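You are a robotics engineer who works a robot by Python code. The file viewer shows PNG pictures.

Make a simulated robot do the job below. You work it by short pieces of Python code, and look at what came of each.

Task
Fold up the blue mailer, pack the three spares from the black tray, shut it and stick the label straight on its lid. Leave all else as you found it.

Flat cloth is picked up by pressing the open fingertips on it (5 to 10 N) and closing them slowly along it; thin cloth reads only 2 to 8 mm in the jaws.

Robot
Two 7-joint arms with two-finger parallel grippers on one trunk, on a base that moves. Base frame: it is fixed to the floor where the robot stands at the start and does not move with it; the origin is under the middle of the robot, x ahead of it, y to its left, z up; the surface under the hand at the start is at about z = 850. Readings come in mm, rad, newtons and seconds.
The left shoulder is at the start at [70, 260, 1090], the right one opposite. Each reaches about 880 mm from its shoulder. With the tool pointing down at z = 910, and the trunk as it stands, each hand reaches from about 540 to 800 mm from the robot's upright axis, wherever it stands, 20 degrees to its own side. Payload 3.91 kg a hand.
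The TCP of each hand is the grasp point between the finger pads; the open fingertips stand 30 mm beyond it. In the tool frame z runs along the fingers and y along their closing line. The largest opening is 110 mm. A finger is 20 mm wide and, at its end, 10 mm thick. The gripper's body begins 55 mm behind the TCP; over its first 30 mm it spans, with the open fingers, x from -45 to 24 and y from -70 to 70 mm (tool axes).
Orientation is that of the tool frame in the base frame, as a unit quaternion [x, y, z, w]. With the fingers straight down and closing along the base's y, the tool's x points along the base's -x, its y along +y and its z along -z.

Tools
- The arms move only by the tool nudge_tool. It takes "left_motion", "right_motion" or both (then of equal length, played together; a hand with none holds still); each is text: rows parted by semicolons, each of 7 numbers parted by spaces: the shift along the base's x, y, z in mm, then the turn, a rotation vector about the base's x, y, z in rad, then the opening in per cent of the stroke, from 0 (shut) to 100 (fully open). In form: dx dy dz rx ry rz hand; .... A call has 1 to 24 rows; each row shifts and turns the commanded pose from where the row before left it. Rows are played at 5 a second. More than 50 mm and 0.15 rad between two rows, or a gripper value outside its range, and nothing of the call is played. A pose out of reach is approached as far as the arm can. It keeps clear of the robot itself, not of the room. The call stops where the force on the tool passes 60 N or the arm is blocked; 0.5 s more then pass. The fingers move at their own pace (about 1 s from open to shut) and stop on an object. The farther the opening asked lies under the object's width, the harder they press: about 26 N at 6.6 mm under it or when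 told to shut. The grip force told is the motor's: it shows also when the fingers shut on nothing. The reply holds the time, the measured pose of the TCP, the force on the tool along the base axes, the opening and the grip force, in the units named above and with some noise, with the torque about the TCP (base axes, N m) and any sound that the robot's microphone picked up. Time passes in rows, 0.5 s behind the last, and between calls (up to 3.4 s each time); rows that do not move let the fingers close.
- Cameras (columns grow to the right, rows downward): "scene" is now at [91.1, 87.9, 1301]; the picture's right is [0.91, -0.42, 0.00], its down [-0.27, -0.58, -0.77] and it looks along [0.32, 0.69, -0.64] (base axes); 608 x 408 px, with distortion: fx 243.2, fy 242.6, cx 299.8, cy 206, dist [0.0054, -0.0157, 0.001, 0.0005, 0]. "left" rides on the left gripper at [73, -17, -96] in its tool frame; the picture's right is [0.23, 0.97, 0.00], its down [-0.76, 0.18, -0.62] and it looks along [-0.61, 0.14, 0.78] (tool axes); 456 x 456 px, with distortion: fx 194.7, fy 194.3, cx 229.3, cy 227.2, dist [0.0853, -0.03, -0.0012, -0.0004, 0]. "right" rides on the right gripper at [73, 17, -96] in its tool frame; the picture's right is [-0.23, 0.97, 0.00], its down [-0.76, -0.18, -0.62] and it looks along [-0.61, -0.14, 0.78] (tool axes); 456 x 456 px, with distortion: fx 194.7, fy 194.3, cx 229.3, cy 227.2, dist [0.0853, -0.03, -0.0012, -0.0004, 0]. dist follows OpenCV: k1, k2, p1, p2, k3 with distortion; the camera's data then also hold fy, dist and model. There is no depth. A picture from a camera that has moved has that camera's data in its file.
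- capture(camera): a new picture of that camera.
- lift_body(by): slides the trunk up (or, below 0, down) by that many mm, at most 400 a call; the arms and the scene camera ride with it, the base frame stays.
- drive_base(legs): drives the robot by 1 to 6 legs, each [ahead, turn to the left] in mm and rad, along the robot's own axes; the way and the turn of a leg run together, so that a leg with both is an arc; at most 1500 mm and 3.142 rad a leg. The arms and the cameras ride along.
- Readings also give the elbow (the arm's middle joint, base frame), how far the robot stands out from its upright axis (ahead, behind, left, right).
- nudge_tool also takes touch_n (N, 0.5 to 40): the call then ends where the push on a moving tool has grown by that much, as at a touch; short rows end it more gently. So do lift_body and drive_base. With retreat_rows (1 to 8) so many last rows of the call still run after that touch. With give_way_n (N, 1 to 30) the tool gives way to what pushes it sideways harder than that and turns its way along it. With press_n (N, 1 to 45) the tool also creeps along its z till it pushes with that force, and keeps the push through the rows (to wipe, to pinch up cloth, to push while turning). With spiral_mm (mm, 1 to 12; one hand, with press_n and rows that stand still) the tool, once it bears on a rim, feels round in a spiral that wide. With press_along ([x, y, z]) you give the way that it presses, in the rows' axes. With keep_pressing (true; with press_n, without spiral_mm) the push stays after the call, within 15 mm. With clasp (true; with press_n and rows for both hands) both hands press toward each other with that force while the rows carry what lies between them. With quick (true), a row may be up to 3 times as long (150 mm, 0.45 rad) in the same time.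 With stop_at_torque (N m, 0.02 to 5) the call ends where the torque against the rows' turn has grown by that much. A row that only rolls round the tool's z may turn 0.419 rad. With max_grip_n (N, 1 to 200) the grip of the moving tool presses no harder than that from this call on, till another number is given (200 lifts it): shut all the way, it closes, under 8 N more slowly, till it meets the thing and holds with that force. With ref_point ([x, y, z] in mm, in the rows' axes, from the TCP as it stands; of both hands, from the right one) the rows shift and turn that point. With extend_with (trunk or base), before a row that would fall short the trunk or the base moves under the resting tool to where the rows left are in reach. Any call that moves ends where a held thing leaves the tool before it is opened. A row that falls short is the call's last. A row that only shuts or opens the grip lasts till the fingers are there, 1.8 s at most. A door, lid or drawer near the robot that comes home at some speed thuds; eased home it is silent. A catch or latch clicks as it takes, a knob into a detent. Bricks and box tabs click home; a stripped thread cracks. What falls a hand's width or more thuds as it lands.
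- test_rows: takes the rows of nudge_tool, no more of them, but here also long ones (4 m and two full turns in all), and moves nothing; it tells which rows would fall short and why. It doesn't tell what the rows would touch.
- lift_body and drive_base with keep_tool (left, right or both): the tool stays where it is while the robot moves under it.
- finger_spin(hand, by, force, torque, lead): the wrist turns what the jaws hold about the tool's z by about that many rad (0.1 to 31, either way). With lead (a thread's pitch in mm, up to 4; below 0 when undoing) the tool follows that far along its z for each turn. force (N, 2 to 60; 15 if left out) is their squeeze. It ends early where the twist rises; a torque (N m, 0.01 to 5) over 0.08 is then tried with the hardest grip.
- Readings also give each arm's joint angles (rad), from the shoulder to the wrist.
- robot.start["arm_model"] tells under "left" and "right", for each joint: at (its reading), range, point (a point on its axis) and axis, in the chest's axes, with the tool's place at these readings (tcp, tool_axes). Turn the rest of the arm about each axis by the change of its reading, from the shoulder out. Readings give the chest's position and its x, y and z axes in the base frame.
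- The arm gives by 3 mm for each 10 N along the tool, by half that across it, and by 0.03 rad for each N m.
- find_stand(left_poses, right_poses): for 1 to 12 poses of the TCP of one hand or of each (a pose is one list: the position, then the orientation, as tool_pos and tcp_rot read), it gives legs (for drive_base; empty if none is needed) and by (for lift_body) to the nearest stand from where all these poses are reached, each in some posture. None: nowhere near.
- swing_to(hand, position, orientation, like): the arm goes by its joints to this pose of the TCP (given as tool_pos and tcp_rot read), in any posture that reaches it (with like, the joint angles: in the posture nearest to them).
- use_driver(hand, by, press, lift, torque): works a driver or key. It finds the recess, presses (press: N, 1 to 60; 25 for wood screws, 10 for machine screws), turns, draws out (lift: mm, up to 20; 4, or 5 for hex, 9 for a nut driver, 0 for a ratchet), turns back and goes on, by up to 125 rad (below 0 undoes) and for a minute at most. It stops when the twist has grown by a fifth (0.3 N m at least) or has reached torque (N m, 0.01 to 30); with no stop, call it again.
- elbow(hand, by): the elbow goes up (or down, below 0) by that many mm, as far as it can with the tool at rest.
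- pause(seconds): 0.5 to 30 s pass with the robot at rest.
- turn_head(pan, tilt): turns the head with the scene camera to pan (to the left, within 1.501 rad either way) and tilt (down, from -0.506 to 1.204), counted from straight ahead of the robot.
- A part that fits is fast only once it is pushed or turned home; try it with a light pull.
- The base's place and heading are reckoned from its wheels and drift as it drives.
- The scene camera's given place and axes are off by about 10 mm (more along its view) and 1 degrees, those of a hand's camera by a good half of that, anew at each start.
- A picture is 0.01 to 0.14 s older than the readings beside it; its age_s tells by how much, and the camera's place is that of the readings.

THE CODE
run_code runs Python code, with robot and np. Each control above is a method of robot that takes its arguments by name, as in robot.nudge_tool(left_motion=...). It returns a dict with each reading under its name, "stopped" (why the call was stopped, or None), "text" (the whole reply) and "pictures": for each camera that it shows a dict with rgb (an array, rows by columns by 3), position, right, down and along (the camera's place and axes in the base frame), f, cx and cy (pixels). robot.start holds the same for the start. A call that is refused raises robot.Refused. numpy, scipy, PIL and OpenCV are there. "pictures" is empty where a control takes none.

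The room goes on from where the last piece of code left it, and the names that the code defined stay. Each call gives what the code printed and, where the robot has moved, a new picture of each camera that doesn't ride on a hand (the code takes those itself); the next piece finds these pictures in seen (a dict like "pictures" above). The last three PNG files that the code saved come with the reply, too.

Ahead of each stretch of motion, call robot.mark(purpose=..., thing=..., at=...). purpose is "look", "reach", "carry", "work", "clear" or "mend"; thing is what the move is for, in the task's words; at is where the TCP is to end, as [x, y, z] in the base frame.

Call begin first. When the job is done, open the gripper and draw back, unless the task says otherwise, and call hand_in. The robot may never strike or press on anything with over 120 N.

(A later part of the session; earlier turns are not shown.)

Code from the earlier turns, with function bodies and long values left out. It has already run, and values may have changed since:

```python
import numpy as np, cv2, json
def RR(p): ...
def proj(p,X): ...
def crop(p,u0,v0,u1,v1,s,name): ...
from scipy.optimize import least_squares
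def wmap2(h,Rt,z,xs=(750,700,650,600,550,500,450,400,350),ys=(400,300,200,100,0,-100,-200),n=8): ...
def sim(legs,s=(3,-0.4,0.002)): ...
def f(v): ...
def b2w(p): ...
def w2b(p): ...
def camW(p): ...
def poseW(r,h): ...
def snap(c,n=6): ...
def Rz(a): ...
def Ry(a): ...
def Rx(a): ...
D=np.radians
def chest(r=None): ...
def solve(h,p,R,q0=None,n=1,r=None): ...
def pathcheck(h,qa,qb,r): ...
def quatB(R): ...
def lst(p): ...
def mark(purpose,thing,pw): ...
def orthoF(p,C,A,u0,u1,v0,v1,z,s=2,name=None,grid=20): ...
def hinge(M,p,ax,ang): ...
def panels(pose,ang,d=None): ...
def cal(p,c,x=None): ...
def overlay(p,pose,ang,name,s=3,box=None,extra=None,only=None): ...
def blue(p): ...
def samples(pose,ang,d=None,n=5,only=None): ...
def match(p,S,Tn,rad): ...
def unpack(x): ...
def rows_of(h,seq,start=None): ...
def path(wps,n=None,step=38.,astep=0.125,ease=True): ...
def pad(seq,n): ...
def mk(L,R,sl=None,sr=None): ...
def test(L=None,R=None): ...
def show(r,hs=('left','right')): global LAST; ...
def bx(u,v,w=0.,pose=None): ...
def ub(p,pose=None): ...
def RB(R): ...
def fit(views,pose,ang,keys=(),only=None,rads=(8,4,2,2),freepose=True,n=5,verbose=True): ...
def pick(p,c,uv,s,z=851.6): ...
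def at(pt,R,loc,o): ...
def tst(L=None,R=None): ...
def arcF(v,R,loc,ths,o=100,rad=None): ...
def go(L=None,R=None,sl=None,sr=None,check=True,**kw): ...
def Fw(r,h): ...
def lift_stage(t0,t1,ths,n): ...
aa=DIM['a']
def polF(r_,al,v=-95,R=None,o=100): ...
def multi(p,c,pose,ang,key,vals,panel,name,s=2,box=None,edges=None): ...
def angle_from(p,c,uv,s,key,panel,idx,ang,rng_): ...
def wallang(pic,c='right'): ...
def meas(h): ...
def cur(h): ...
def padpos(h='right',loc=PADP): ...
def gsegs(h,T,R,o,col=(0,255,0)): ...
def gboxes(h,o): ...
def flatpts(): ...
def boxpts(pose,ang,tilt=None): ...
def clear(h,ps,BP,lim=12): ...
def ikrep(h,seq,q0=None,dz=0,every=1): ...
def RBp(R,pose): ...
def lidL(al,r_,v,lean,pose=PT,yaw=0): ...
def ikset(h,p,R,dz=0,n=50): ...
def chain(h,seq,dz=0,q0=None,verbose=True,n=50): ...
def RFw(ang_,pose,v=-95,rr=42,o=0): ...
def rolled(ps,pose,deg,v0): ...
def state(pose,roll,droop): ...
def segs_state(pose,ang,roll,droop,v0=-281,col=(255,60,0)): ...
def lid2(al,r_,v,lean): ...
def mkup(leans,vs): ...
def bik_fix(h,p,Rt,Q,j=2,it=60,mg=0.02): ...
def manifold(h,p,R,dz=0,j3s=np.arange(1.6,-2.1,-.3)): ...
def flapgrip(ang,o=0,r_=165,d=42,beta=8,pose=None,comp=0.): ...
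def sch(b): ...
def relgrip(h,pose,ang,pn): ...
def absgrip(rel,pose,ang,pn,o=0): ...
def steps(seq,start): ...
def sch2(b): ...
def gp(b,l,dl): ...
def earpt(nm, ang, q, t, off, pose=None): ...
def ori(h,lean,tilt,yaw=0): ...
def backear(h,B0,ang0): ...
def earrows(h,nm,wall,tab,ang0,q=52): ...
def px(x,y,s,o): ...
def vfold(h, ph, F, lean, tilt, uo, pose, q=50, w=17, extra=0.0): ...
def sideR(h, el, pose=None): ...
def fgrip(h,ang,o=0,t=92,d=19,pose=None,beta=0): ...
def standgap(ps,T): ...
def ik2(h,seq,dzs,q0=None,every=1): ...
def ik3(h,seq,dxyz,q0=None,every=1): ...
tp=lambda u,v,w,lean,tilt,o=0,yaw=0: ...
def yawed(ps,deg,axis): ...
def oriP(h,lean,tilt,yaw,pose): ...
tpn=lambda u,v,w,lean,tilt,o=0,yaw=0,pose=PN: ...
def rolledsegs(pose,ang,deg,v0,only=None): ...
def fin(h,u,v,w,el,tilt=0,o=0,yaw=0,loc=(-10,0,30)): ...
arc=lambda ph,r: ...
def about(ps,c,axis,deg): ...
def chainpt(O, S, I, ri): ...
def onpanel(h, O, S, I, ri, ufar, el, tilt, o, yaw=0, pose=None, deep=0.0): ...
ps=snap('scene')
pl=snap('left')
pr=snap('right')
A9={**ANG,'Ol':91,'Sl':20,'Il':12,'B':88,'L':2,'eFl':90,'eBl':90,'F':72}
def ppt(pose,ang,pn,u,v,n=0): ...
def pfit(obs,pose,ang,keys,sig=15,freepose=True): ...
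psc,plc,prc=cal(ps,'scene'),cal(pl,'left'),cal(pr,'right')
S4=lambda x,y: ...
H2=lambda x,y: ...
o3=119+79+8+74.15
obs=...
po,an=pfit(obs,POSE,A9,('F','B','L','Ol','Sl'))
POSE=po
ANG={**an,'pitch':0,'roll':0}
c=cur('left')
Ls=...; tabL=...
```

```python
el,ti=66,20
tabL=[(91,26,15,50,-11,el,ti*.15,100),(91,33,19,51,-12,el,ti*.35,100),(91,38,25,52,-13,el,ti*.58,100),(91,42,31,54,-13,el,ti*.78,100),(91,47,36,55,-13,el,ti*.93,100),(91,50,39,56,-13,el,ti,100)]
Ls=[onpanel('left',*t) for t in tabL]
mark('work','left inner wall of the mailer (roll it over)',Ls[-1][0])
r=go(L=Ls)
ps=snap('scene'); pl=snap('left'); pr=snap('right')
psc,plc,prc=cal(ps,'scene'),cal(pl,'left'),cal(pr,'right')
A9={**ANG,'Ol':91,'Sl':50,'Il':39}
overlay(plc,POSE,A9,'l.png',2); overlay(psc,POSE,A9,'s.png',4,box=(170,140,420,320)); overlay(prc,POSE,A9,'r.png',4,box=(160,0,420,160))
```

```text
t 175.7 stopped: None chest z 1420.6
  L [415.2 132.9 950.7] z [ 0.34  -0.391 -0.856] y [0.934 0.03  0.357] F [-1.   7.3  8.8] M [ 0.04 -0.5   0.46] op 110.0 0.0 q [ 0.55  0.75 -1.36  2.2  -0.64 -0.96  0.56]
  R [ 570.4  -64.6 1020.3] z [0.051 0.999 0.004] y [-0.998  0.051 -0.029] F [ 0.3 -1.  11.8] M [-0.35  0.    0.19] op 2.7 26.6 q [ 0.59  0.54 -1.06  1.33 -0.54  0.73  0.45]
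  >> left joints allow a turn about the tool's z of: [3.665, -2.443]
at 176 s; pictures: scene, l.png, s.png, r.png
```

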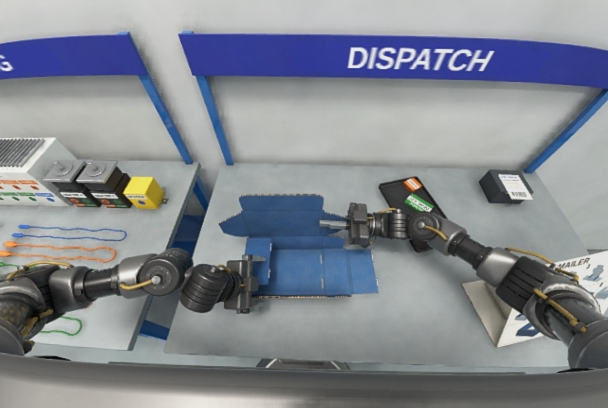

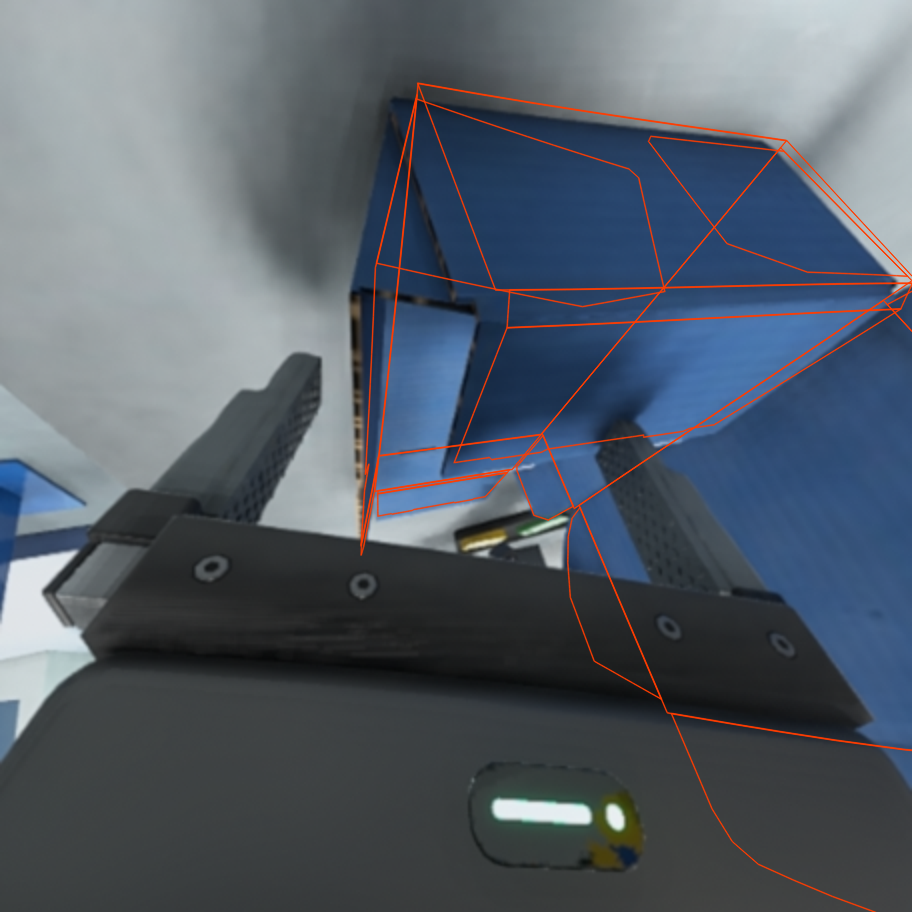

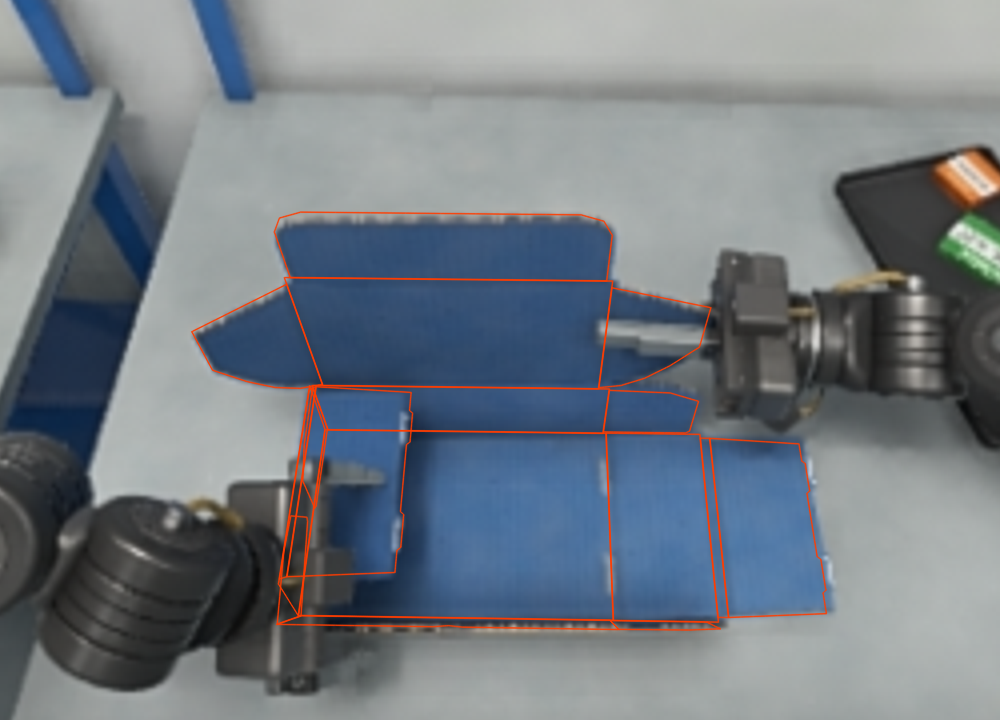

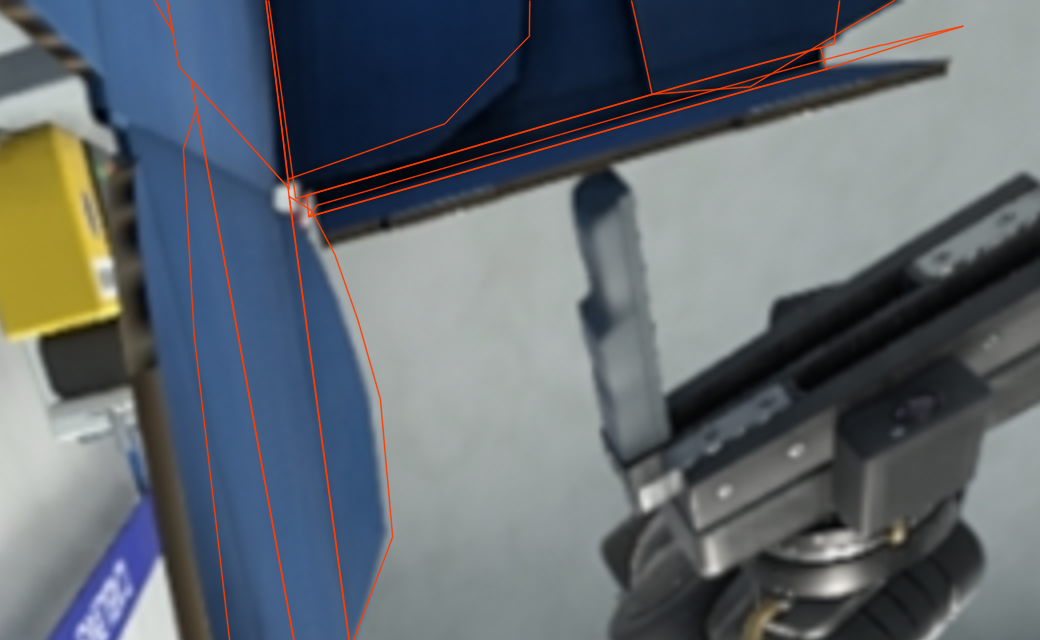

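```python
obs=[(plc,H2(391,98),'base',(-aa-1.4,120.4)),(plc,H2(766,142),'base',(aa+1.4,120.4)),(plc,H2(355,292),'F',(-aa-76,117.5)),(plc,H2(455,299),'Ol',(-77,198)),(plc,H2(444,473),'Il',(-69.5,o3)),(plc,H2(716,432),'Il',(69.5,o3)),(plc,H2(896,287),'Ol',(77,198)),
(psc,S4(807,444),'Ir',(69.5,-o3)),(psc,S4(832,611),'Ir',(-69.5,-o3)),(psc,S4(603,477),'base',(39,-112.5)),(psc,S4(608,575),'base',(-39,-112.5)),(prc,px(324,246,4,(160,0)),'Il',(69.5,o3)),(prc,px(947,68,4,(160,0)),'Il',(-69.5,o3))]
po,an=pfit(obs,POSE,A9,('F','Ol','Sl','Il'))
poL,anL=pfit(obs[:7],po,an,('F','Ol','Sl'))
c=cur('left'); m=meas('left')
print('far pad',ub(m[0]+m[1]@[0,55,30],poL).round(1),'near pad',ub(m[0]+m[1]@[0,-55,30],poL).round(1))
overlay(plc,poL,anL,'l.png',3,box=(130,30,456,290))
```

```text
pfit [483.5  61.1 851.5] yaw 1.54 {'F': 72.8, 'Ol': 89.2, 'Sl': 9.3, 'Il': 78.1} res [1.9 2.9 0.3 3.7 3.  1.6 2.3 0.9 1.2 0.8 0.4 5.8 8.2]
pfit [482.3  60.8 851.5] yaw 1.35 {'F': 73.4, 'Ol': 88.8, 'Sl': 11.0} res [3.3 2.6 0.1 2.  1.7 1.  1.5]
far pad [-4.  62.2 93.2] near pad [-106.8   61.2   53.9]
at 176 s; pictures: l.png
```

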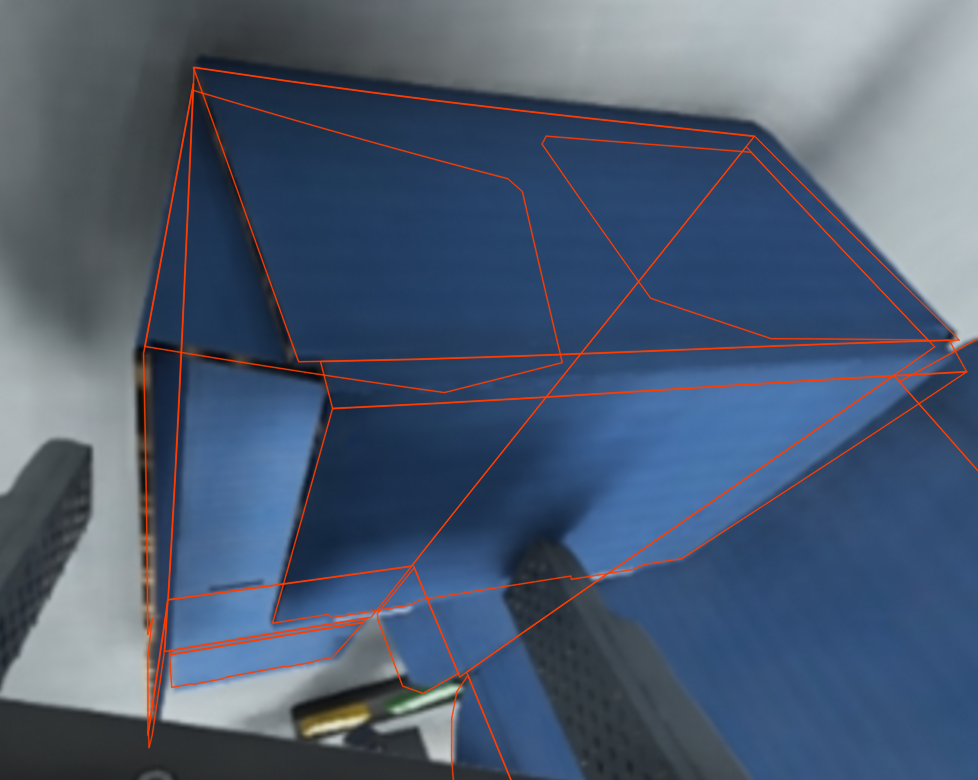

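```python
POSE=poL; ANG={**anL,'Sl':25,'Il':63}; eu=RB(np.eye(3))[:,0]; ev=RB(np.eye(3))[:,1]
ops=np.array([95,90,85,80,76.5,73,73]); opa=0.4*ops+0.6*np.r_[100,ops[:-1]]; opa[-1]=73
Ls=[(c[0]+c[1][:,1]*(100-oa)*.55+ev*min(1,(i+1)/3)*1.0,c[1],float(o)) for i,(o,oa) in enumerate(zip(ops,opa))]
mark('work','front wall of the mailer (stand it upright)',Ls[-1][0])
r=go(L=Ls)
ps=snap('scene'); pl=snap('left'); pr=snap('right')
psc,plc,prc=cal(ps,'scene'),cal(pl,'left'),cal(pr,'right')
A9={**ANG,'F':89}
overlay(plc,POSE,A9,'l.png',3,box=(130,30,456,290)); overlay(psc,POSE,A9,'s.png',4,box=(170,140,420,320)); crop(pr,160,0,420,160,4,'r.png')
```

```text
t 177.5 stopped: None chest z 1419.3
  L [426.9 134.9 952.6] z [ 0.313 -0.394 -0.864] y [0.94  0.002 0.34 ] F [-6.   5.7  3.6] M [ 0.25 -0.02 -0.26] op 83.8 9.1 q [ 0.6   0.75 -1.36  2.17 -0.72 -0.9   0.62]
  R [ 569.2  -67.7 1022.9] z [0.052 0.999 0.009] y [-0.998  0.052 -0.029] F [ 0.1 -3.3 12.8] M [-0.51  0.01  0.16] op 2.6 25.8 q [ 0.59  0.54 -1.06  1.33 -0.53  0.74  0.45]
  >> left joints allow a turn about the tool's z of: [3.665, -2.443]
at 178 s; pictures: scene, l.png, s.png, r.png
```

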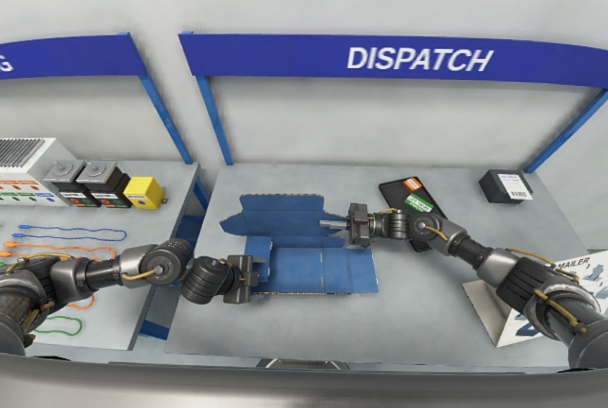

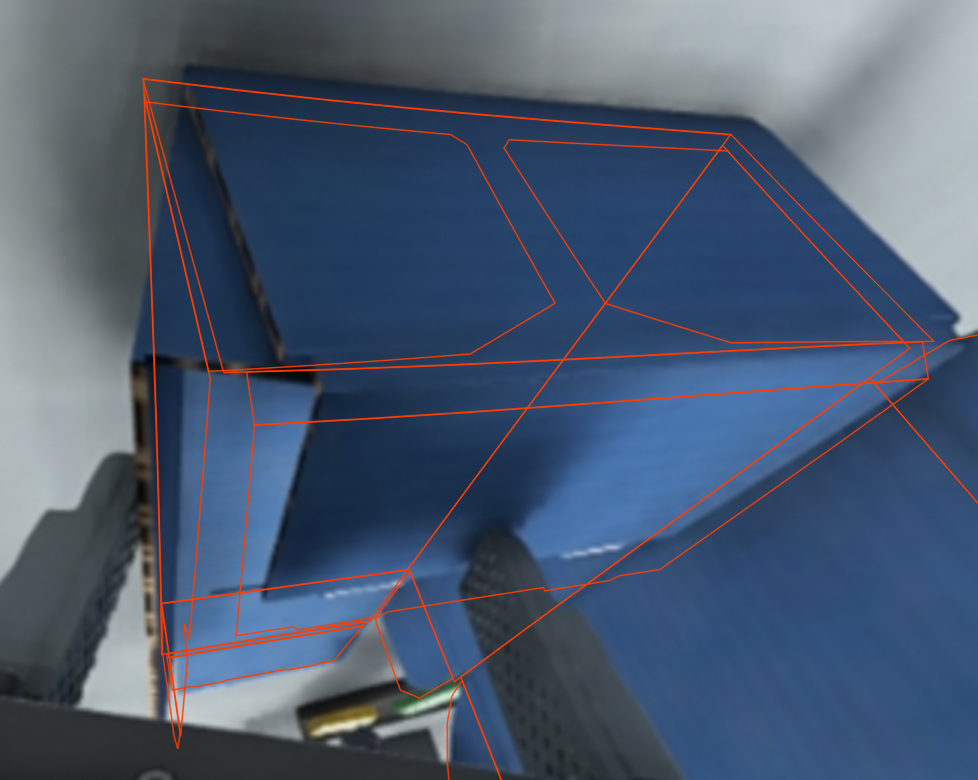

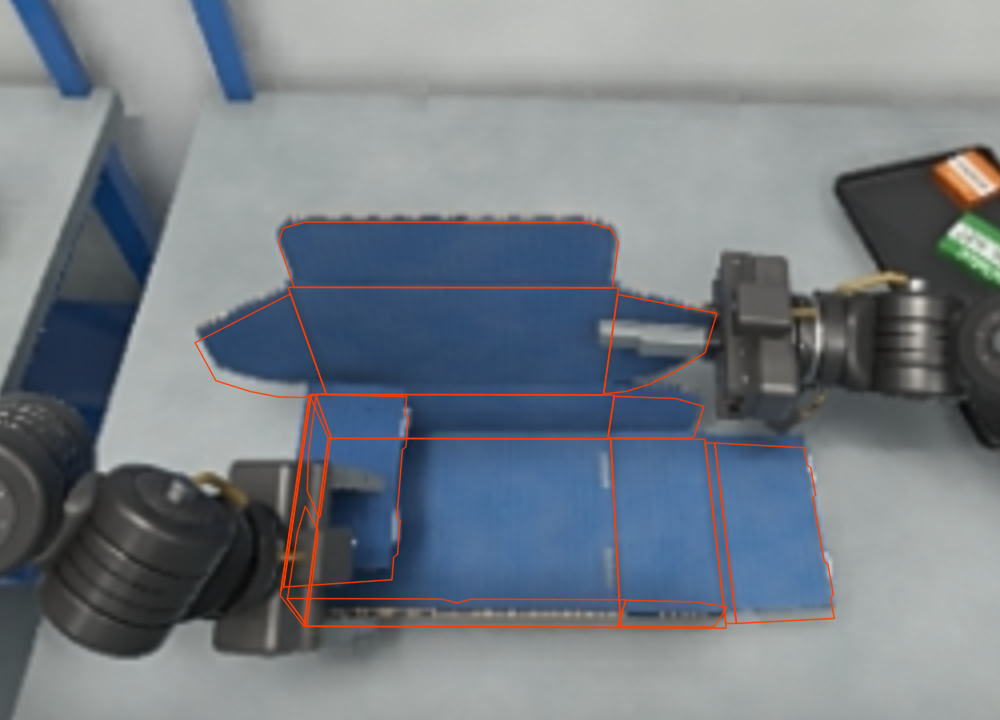

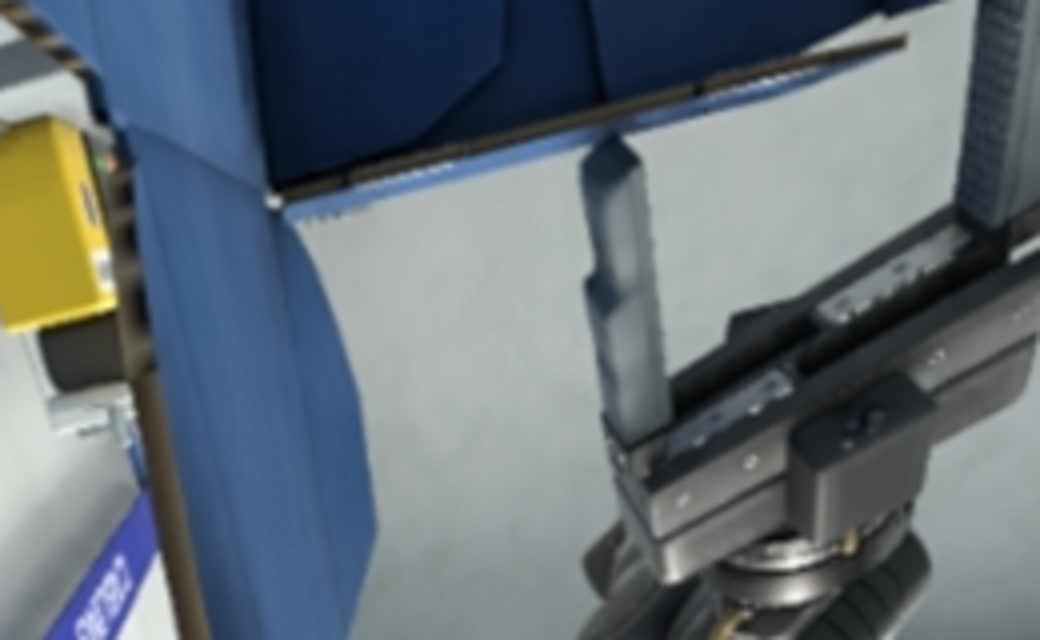

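```python
C3=lambda x,y:px(x,y,3,(130,30))
obs=[(plc,C3(186,67),'base',(-aa-1.4,120.4)),(plc,C3(752,120),'base',(aa+1.4,120.4)),(plc,C3(140,360),'F',(-aa-76,117.5)),(plc,C3(284,362),'Ol',(-77,198)),(plc,C3(264,600),'Il',(-69.5,o3)),(plc,C3(672,537),'Il',(69.5,o3)),(plc,C3(957,318),'Ol',(77,198)),
(psc,S4(804,436),'Ir',(69.5,-o3)),(psc,S4(831,605),'Ir',(-69.5,-o3)),(psc,S4(603,470),'base',(39,-112.5)),(psc,S4(608,568),'base',(-39,-112.5)),(prc,px(268,197,4,(160,0)),'Il',(69.5,o3)),(prc,px(906,42,4,(160,0)),'Il',(-69.5,o3)),(psc,S4(608,385),'B',(aa+76.5,-116.5)),(psc,S4(614,280),'L',(aa+76.5+150,-108))]
po,an=pfit(obs,POSE,ANG,('F','Ol','Sl','Il','B','L','pitch','roll'))
poL,anL=pfit(obs[:7],po,{**an,'pitch':0,'roll':0},('F','Ol','Sl'))
c=cur('left'); m=meas('left')
print('far pad',ub(m[0]+m[1]@[0,42,30],poL).round(1),'near pad',ub(m[0]+m[1]@[0,-42,30],poL).round(1))
overlay(plc,poL,anL,'l.png',3,box=(130,30,456,290))
```

```text
pfit [489.9  61.3 851.5] yaw 1.39 {'F': 74.1, 'Ol': 88.9, 'Sl': 17.5, 'Il': 75.5, 'B': 89.6, 'L': 2.7, 'pitch': 1.5, 'roll': -1.0} res [4.  0.3 1.8 0.9 3.1 1.4 0.9 0.5 0.7 0.5 0.7 8.7 6.5 0.8 0.7]
pfit [491.2  61.8 851.5] yaw 1.32 {'F': 74.5, 'Ol': 88.4, 'Sl': 19.8} res [1.5 5.4 1.2 0.6 0.9 1.  6.6]
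far pad [-14.   61.6  89.5] near pad [-92.9  63.3  60.9]
at 178 s; pictures: l.png
```

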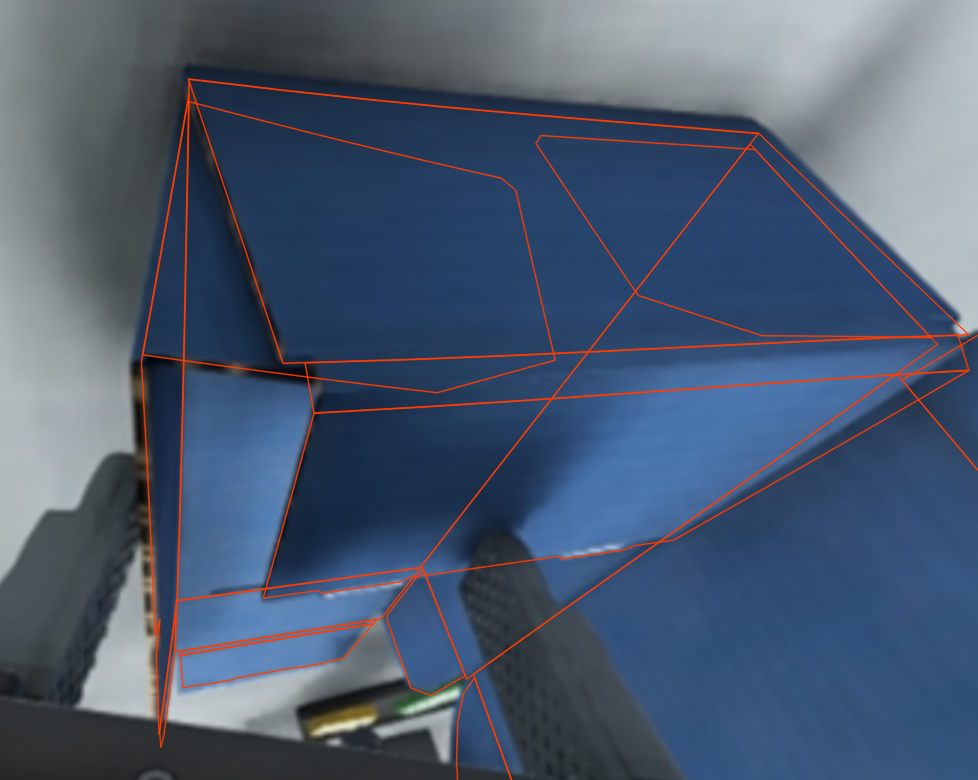

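```python
POSE=poL; ANG={**anL,'Sl':55,'Il':38,'B':89,'L':2}; eu=RB(np.eye(3))[:,0]; ev=RB(np.eye(3))[:,1]
def twofing(h,O,S,I,ri,ufar,el,unear,wnear):
    def f(x):
        p=onpanel(h,O,S,I,ri,ufar,el,x[0],x[1]); k=np.sign(p[1][:,1]@eu)
        q=ub(p[0]+p[1]@[0,-k*x[1]*.55,30]); return [q[0]-unear,q[2]-wnear]
    x=least_squares(f,[20,80]).x; return onpanel(h,O,S,I,ri,ufar,el,x[0],x[1]),x
tab=[(89,54,35,55,-13,-96,60),(89,51,32,54,-11,-98,60),(89,47,29,53,-9,-98,60),(89,44,26,52,-7,-98,60),(89,42,24,51,-6,-97,60),(89,42,24,51,-6,-93,60.5),(89,42,24,51,-6,-88.5,61),(89,42,24,51,-6,-84,61.5),(89,42,24,51,-6,-80.5,62),(89,42,24,51,-6,-79,62),(89,42,24,51,-6,-79,62)]
Ls=[]
for O,S,I,ri,uf,un,wn in tab:
    p,x=twofing('left',O,S,I,ri,uf,66,un,wn); Ls.append(p); print(x.round(1),ub(p[0]+p[1]@[0,x[1]*.55,30]).round(1),clear('left',p,boxpts(POSE,{**ANG,'Sl':S,'Il':I,'F':89}),6))
print(steps(Ls,c),ub(c[0]).round(1),ub(Ls[0][0]).round(1),tst(L=Ls)); ik3('left',Ls,[0,0,0],every=5)
```

```text
[20.2 80.7] [-12.7  59.3  90.6] table 54(tip-) tip+/Il:1
[22.1 85.7] [-10.6  61.6  95.4] table 54(tip-) tip+/Il:-1
[24.4 89.3] [ -8.6  64.6 100.6] table 54(tip-) tip+/Il:0
[26.  92.6] [ -6.5  67.7 104.6] table 53(tip-) tip+/Il:-1
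[27.6 94. ] [ -5.4  70.6 108. ] table 53(tip-) tip+/Il:-0
[28.5 90.6] [ -5.4  70.7 108. ] table 54(tip-) tip+/Il:-0
[29.5 86.8] [ -5.4  70.7 108. ] table 54(tip-) tip+/Il:-0
[30.6 83.1] [ -5.3  70.8 108. ] table 54(tip-) tip+/Il:-0 tip-/F:3
[31.5 80.2] [ -5.3  70.8 108. ] table 55(tip-) tip+/Il:-0 tip-/F:0
[32. 79.] [ -5.2  70.8 108. ] table 55(tip-) tip-/F:-1 tip+/Il:-0
[32. 79.] [ -5.2  70.8 108. ] table 55(tip-) tip-/F:-1 tip+/Il:-0
(np.float64(3.738852796254805), 0.04123422338475339) [-61.4  73.2  99.6] [-63.8  71.5 101. ] every row is in reach
   0 [426. 132. 953.] q [ 0.59  0.75 -1.36  2.17 -0.7  -0.91  0.61] err 0.0 0.000 elbow [ 316.  495. 1175.] wrist [ 364.  208. 1115.] 
   5 [427. 143. 960.] q [ 0.42  0.81 -1.31  2.22 -0.31 -0.98  0.16] err 0.0 0.000 elbow [ 269.  513. 1165.] wrist [ 343.  219. 1112.] 
   10 [433. 144. 960.] q [ 0.35  0.81 -1.29  2.21 -0.13 -0.98 -0.06] err 0.0 0.000 elbow [ 251.  513. 1156.] wrist [ 339.  219. 1107.]
at 178 s; pictures: scene
```

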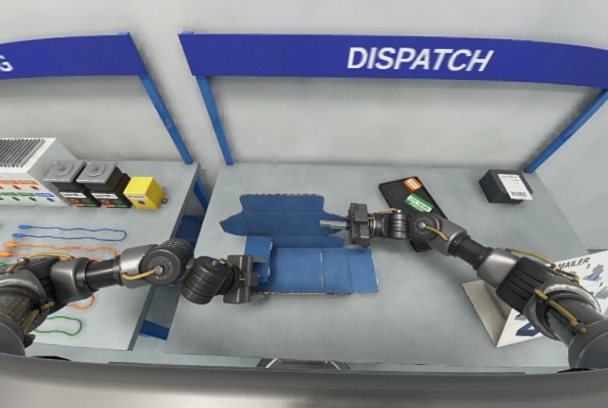

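```python
seq=Ls[:3]+[(Ls[3][0],Ls[3][1],94.),Ls[4]]
mark('mend','front-left ear of the mailer (unclamp it)',seq[-1][0])
r=go(L=seq)
ps=snap('scene'); pl=snap('left'); pr=snap('right')
psc,plc,prc=cal(ps,'scene'),cal(pl,'left'),cal(pr,'right')
A9={**ANG,'Sl':42,'Il':24}
overlay(plc,POSE,A9,'l.png',3,box=(130,30,456,290)); overlay(psc,POSE,A9,'s.png',4,box=(170,140,420,320)); crop(pr,160,0,420,160,4,'r.png')
```

```text
t 179.0 stopped: None chest z 1420.4
  L [425.9 141.9 960.5] z [ 0.434 -0.401 -0.806] y [0.885 0.022 0.466] F [-0.2  0.5  0.4] M [-0.01 -0.01  0.04] op 103.5 0.1 q [ 0.43  0.81 -1.31  2.22 -0.34 -0.98  0.19]
  R [ 569.6  -67.4 1022.9] z [0.056 0.998 0.009] y [-0.998  0.056 -0.029] F [-0.4 -3.  12.8] M [-0.25  0.07  0.06] op 2.5 25.3 q [ 0.59  0.55 -1.06  1.33 -0.53  0.73  0.45]
  >> left joints allow a turn about the tool's z of: [3.142, -2.793]
at 179 s; pictures: scene, l.png, s.png, r.png
```

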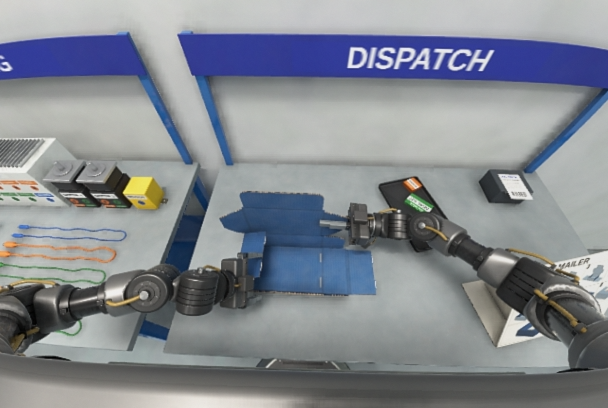

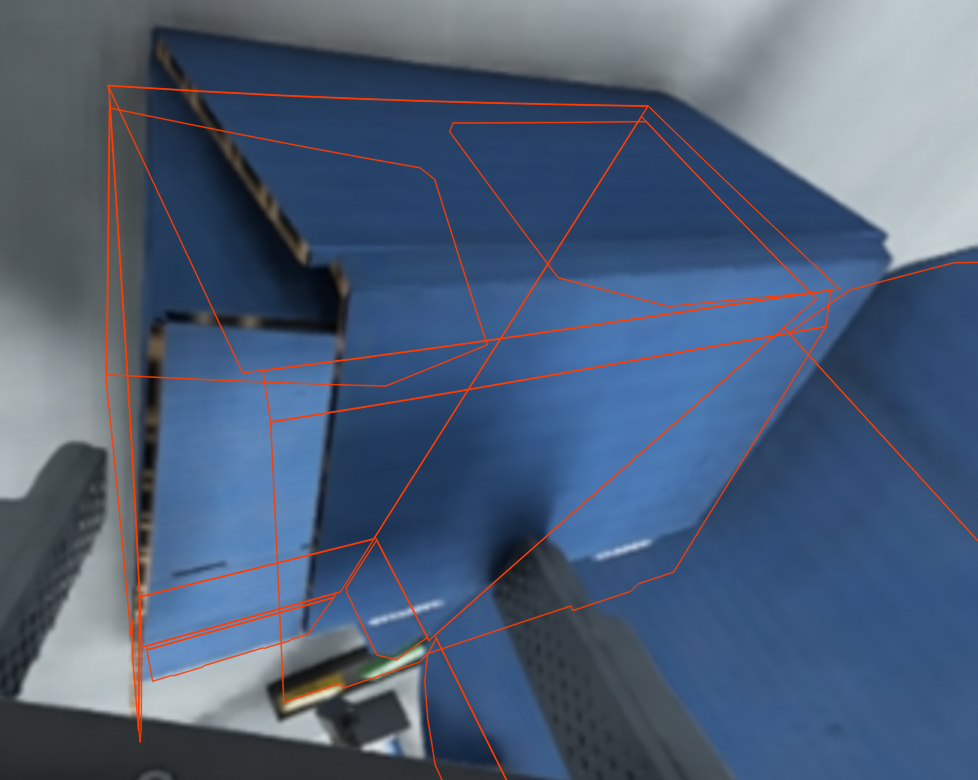

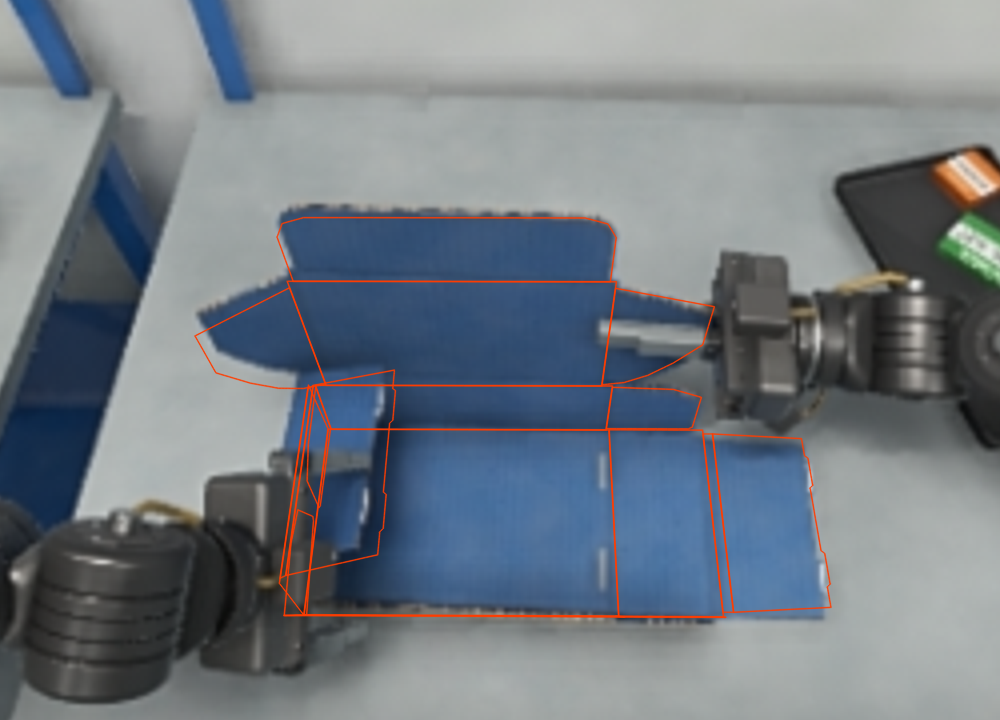

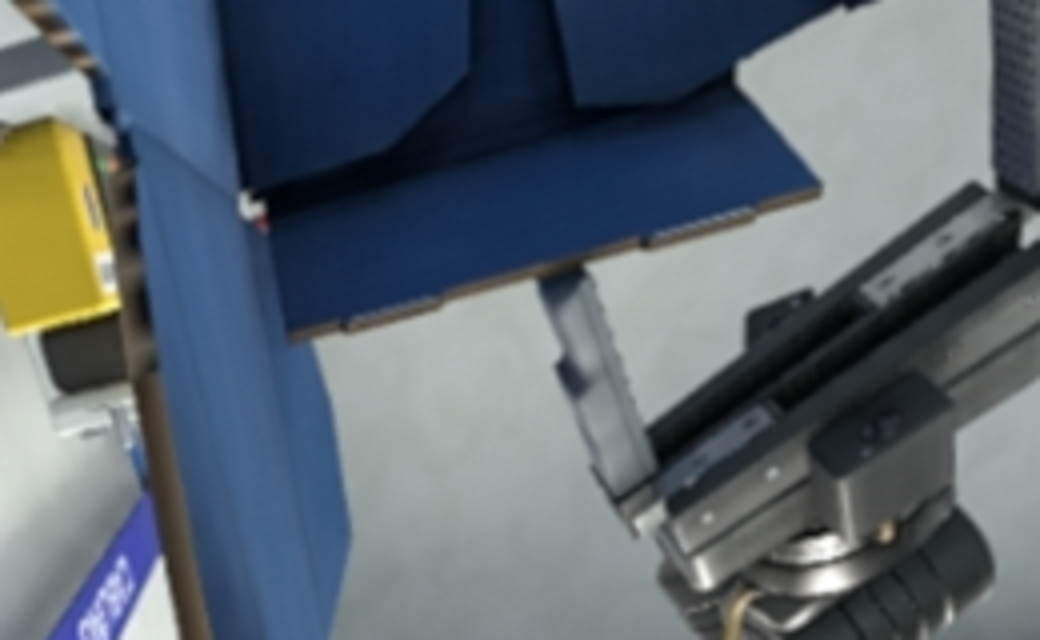

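```python
R4=lambda x,y:px(x,y,4,(160,0))
obs=[(plc,C3(153,29),'base',(-aa-1.4,120.4)),(plc,C3(662,92),'base',(aa+1.4,120.4)),(plc,C3(156,322),'F',(-aa-76,117.5)),(plc,C3(308,258),'Ol',(-77,198)),(plc,C3(304,632),'Il',(-69.5,o3)),(plc,C3(695,525),'Il',(69.5,o3)),(plc,C3(884,238),'Ol',(77,198)),(plc,C3(344,294),'Il',(-73.5,206)),
(psc,S4(800,440),'Ir',(69.5,-o3)),(psc,S4(822,617),'Ir',(-69.5,-o3)),(psc,S4(601,470),'base',(39,-112.5)),(psc,S4(604,570),'base',(-39,-112.5)),(prc,R4(291,340),'Il',(69.5,o3)),(prc,R4(820,190),'Il',(-69.5,o3)),(psc,S4(608,385),'B',(aa+76.5,-116.5)),(psc,S4(614,280),'L',(aa+76.5+150,-108)),(psc,S4(359,548),'Il',(-69.5,o3))]
po,an=pfit(obs,POSE,{**ANG,'Ol':80,'Sl':45,'Il':30},('F','Ol','Sl','Il','B','L','pitch','roll'))
poL,anL=pfit(obs[:8],po,{**an,'pitch':0,'roll':0},('F','Ol','Sl','Il'))
c=cur('left'); m=meas('left')
print('far pad',ub(m[0]+m[1]@[0,52,30],poL).round(1),'near pad',ub(m[0]+m[1]@[0,-52,30],poL).round(1))
overlay(plc,poL,anL,'l.png',3,box=(130,20,456,290)); overlay(prc,po,an,'r.png',4,box=(160,0,420,160))
print(clear('left',m,boxpts(poL,anL),20)); print(chainpt(anL['Ol'],anL['Sl'],anL['Il'],74))
```

```text
pfit [496.7  64.  851.5] yaw -0.99 {'F': 74.2, 'Ol': 82.9, 'Sl': 15.1, 'Il': 62.4, 'B': 89.0, 'L': 1.7, 'pitch': -0.2, 'roll': -1.2} res [3.  2.  5.6 0.6 2.2 0.7 0.2 2.1 1.2 1.3 0.3 1.4 2.4 4.3 0.8 1.  0.6]
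pfit [492.   66.2 851.5] yaw -1.46 {'F': 75.3, 'Ol': 81.0, 'Sl': 5.9, 'Il': 76.3} res [6.4 4.1 1.3 0.2 1.4 0.4 6.5 3.3]
far pad [ -8.8  64.6 109. ] near pad [-100.7   59.9   60.6]
table 54(tip-) tip+/Il:0 tip-/F:6 fing-/F:16
(array([ 60.915, 107.417]), array([0.289, 0.957]))
at 179 s; pictures: l.png, r.png
```

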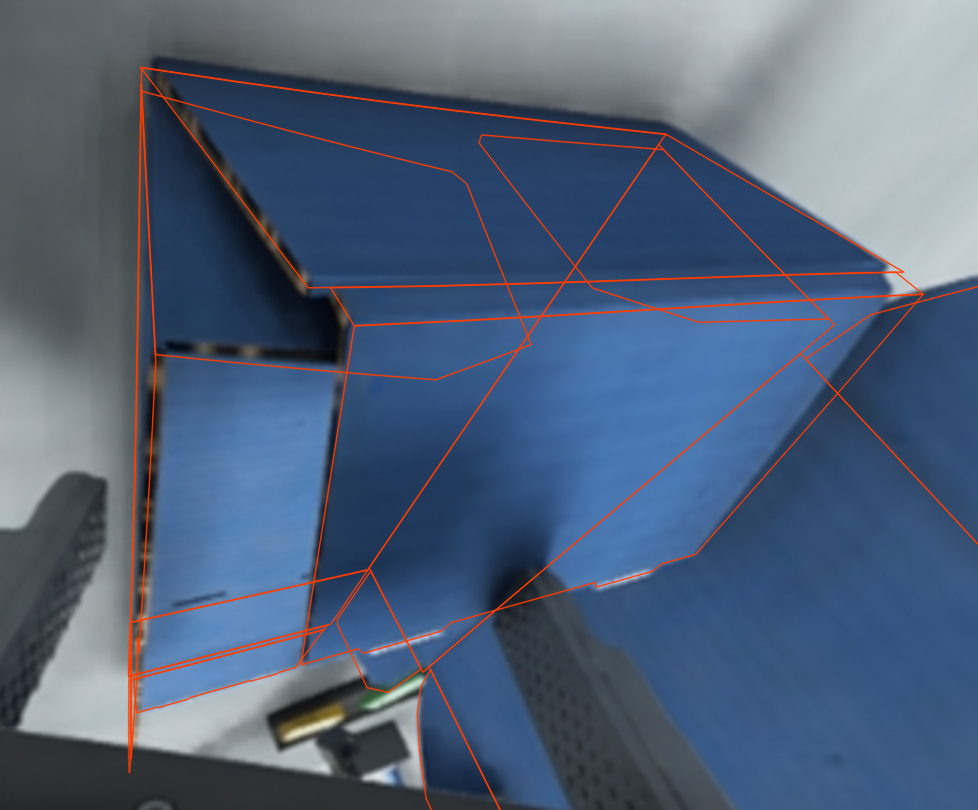

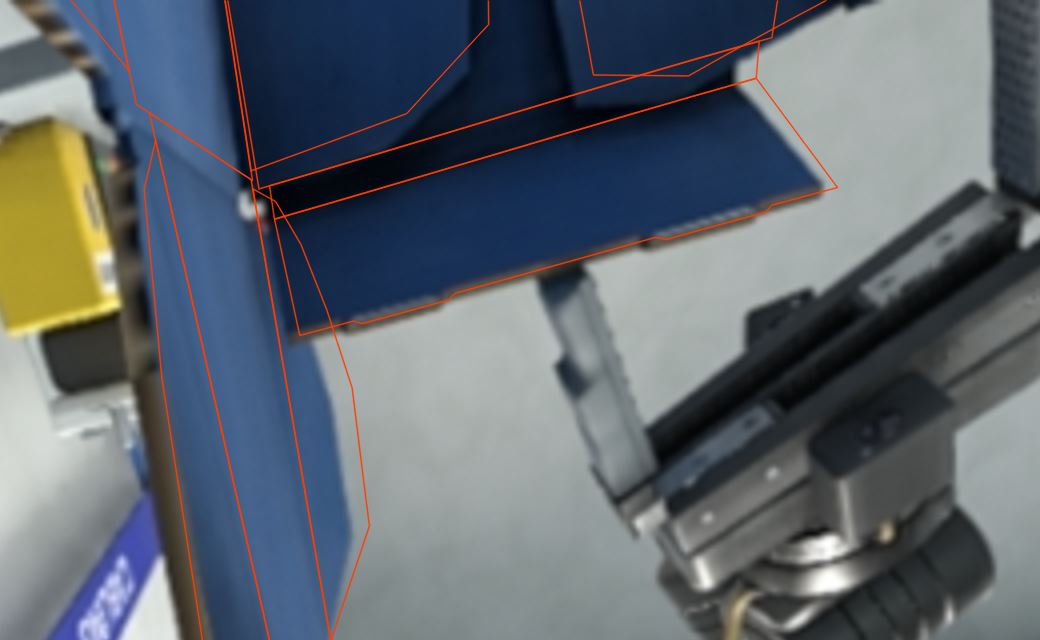

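```python
POSE=poL; ANG={**anL,'Sl':25,'Il':54,'Ol':82}; eu=RB(np.eye(3))[:,0]; ev=RB(np.eye(3))[:,1]
Pc=m[0]+m[1]@[10,51.75,30]; print('contact',ub(Pc).round(1))
def corner(Pc,el,tilt,o,yaw=0,h='left'):
    R=ori(h,90-el,tilt,yaw); k=1 if h=='left' else -1
    return (Pc-R@np.array([10,k*o*.55,30]),R,o)
def twof(Pc,el,unear,wnear):
    def f(x):
        p=corner(Pc,el,x[0],x[1]); q=ub(p[0]+p[1]@[0,-x[1]*.55,30]); return [q[0]-unear,q[2]-wnear]
    x=least_squares(f,[20,80]).x; return corner(Pc,el,*x),x
Ls=[]
for un,wn in ((-96,61),(-91,61.5),(-86.5,62),(-82.5,62.5),(-78.7,63),(-78.7,63)):
    p,x=twof(Pc,66,un,wn); Ls.append(p); print(x.round(1))
mark('work','front wall of the mailer (stand it upright)',Ls[-1][0])
r=go(L=Ls)
ps=snap('scene'); pl=snap('left'); pr=snap('right')
psc,plc,prc=cal(ps,'scene'),cal(pl,'left'),cal(pr,'right')
A9={**ANG,'F':89}
overlay(plc,POSE,A9,'l.png',3,box=(130,20,456,290)); overlay(psc,POSE,A9,'s.png',4,box=(170,140,420,320)); crop(pr,160,0,420,160,4,'r.png')
```

```text
contact [ -7.5  73.7 105.3]
[28.9 89.9]
[30.1 85.6]
[31.3 81.8]
[32.4 78.4]
[33.5 75.2]
[33.5 75.2]
t 181.3 stopped: None chest z 1420.4
  L [434.1 145.2 961.1] z [ 0.494 -0.416 -0.764] y [ 0.835 -0.019  0.55 ] F [0.1 0.2 0. ] M [ 0.03 -0.    0.03] op 82.9 0.0 q [ 0.36  0.82 -1.31  2.2  -0.1  -0.94 -0.12]
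  R [ 569.8  -67.3 1022.9] z [0.059 0.998 0.008] y [-0.998  0.059 -0.029] F [-0.1 -1.9 13.4] M [-0.35  0.05 -0.02] op 2.5 26.3 q [ 0.58  0.55 -1.06  1.34 -0.53  0.73  0.45]
  >> left joints allow a turn about the tool's z of: [2.967, -3.142]
at 181 s; pictures: scene, l.png, s.png, r.png
```

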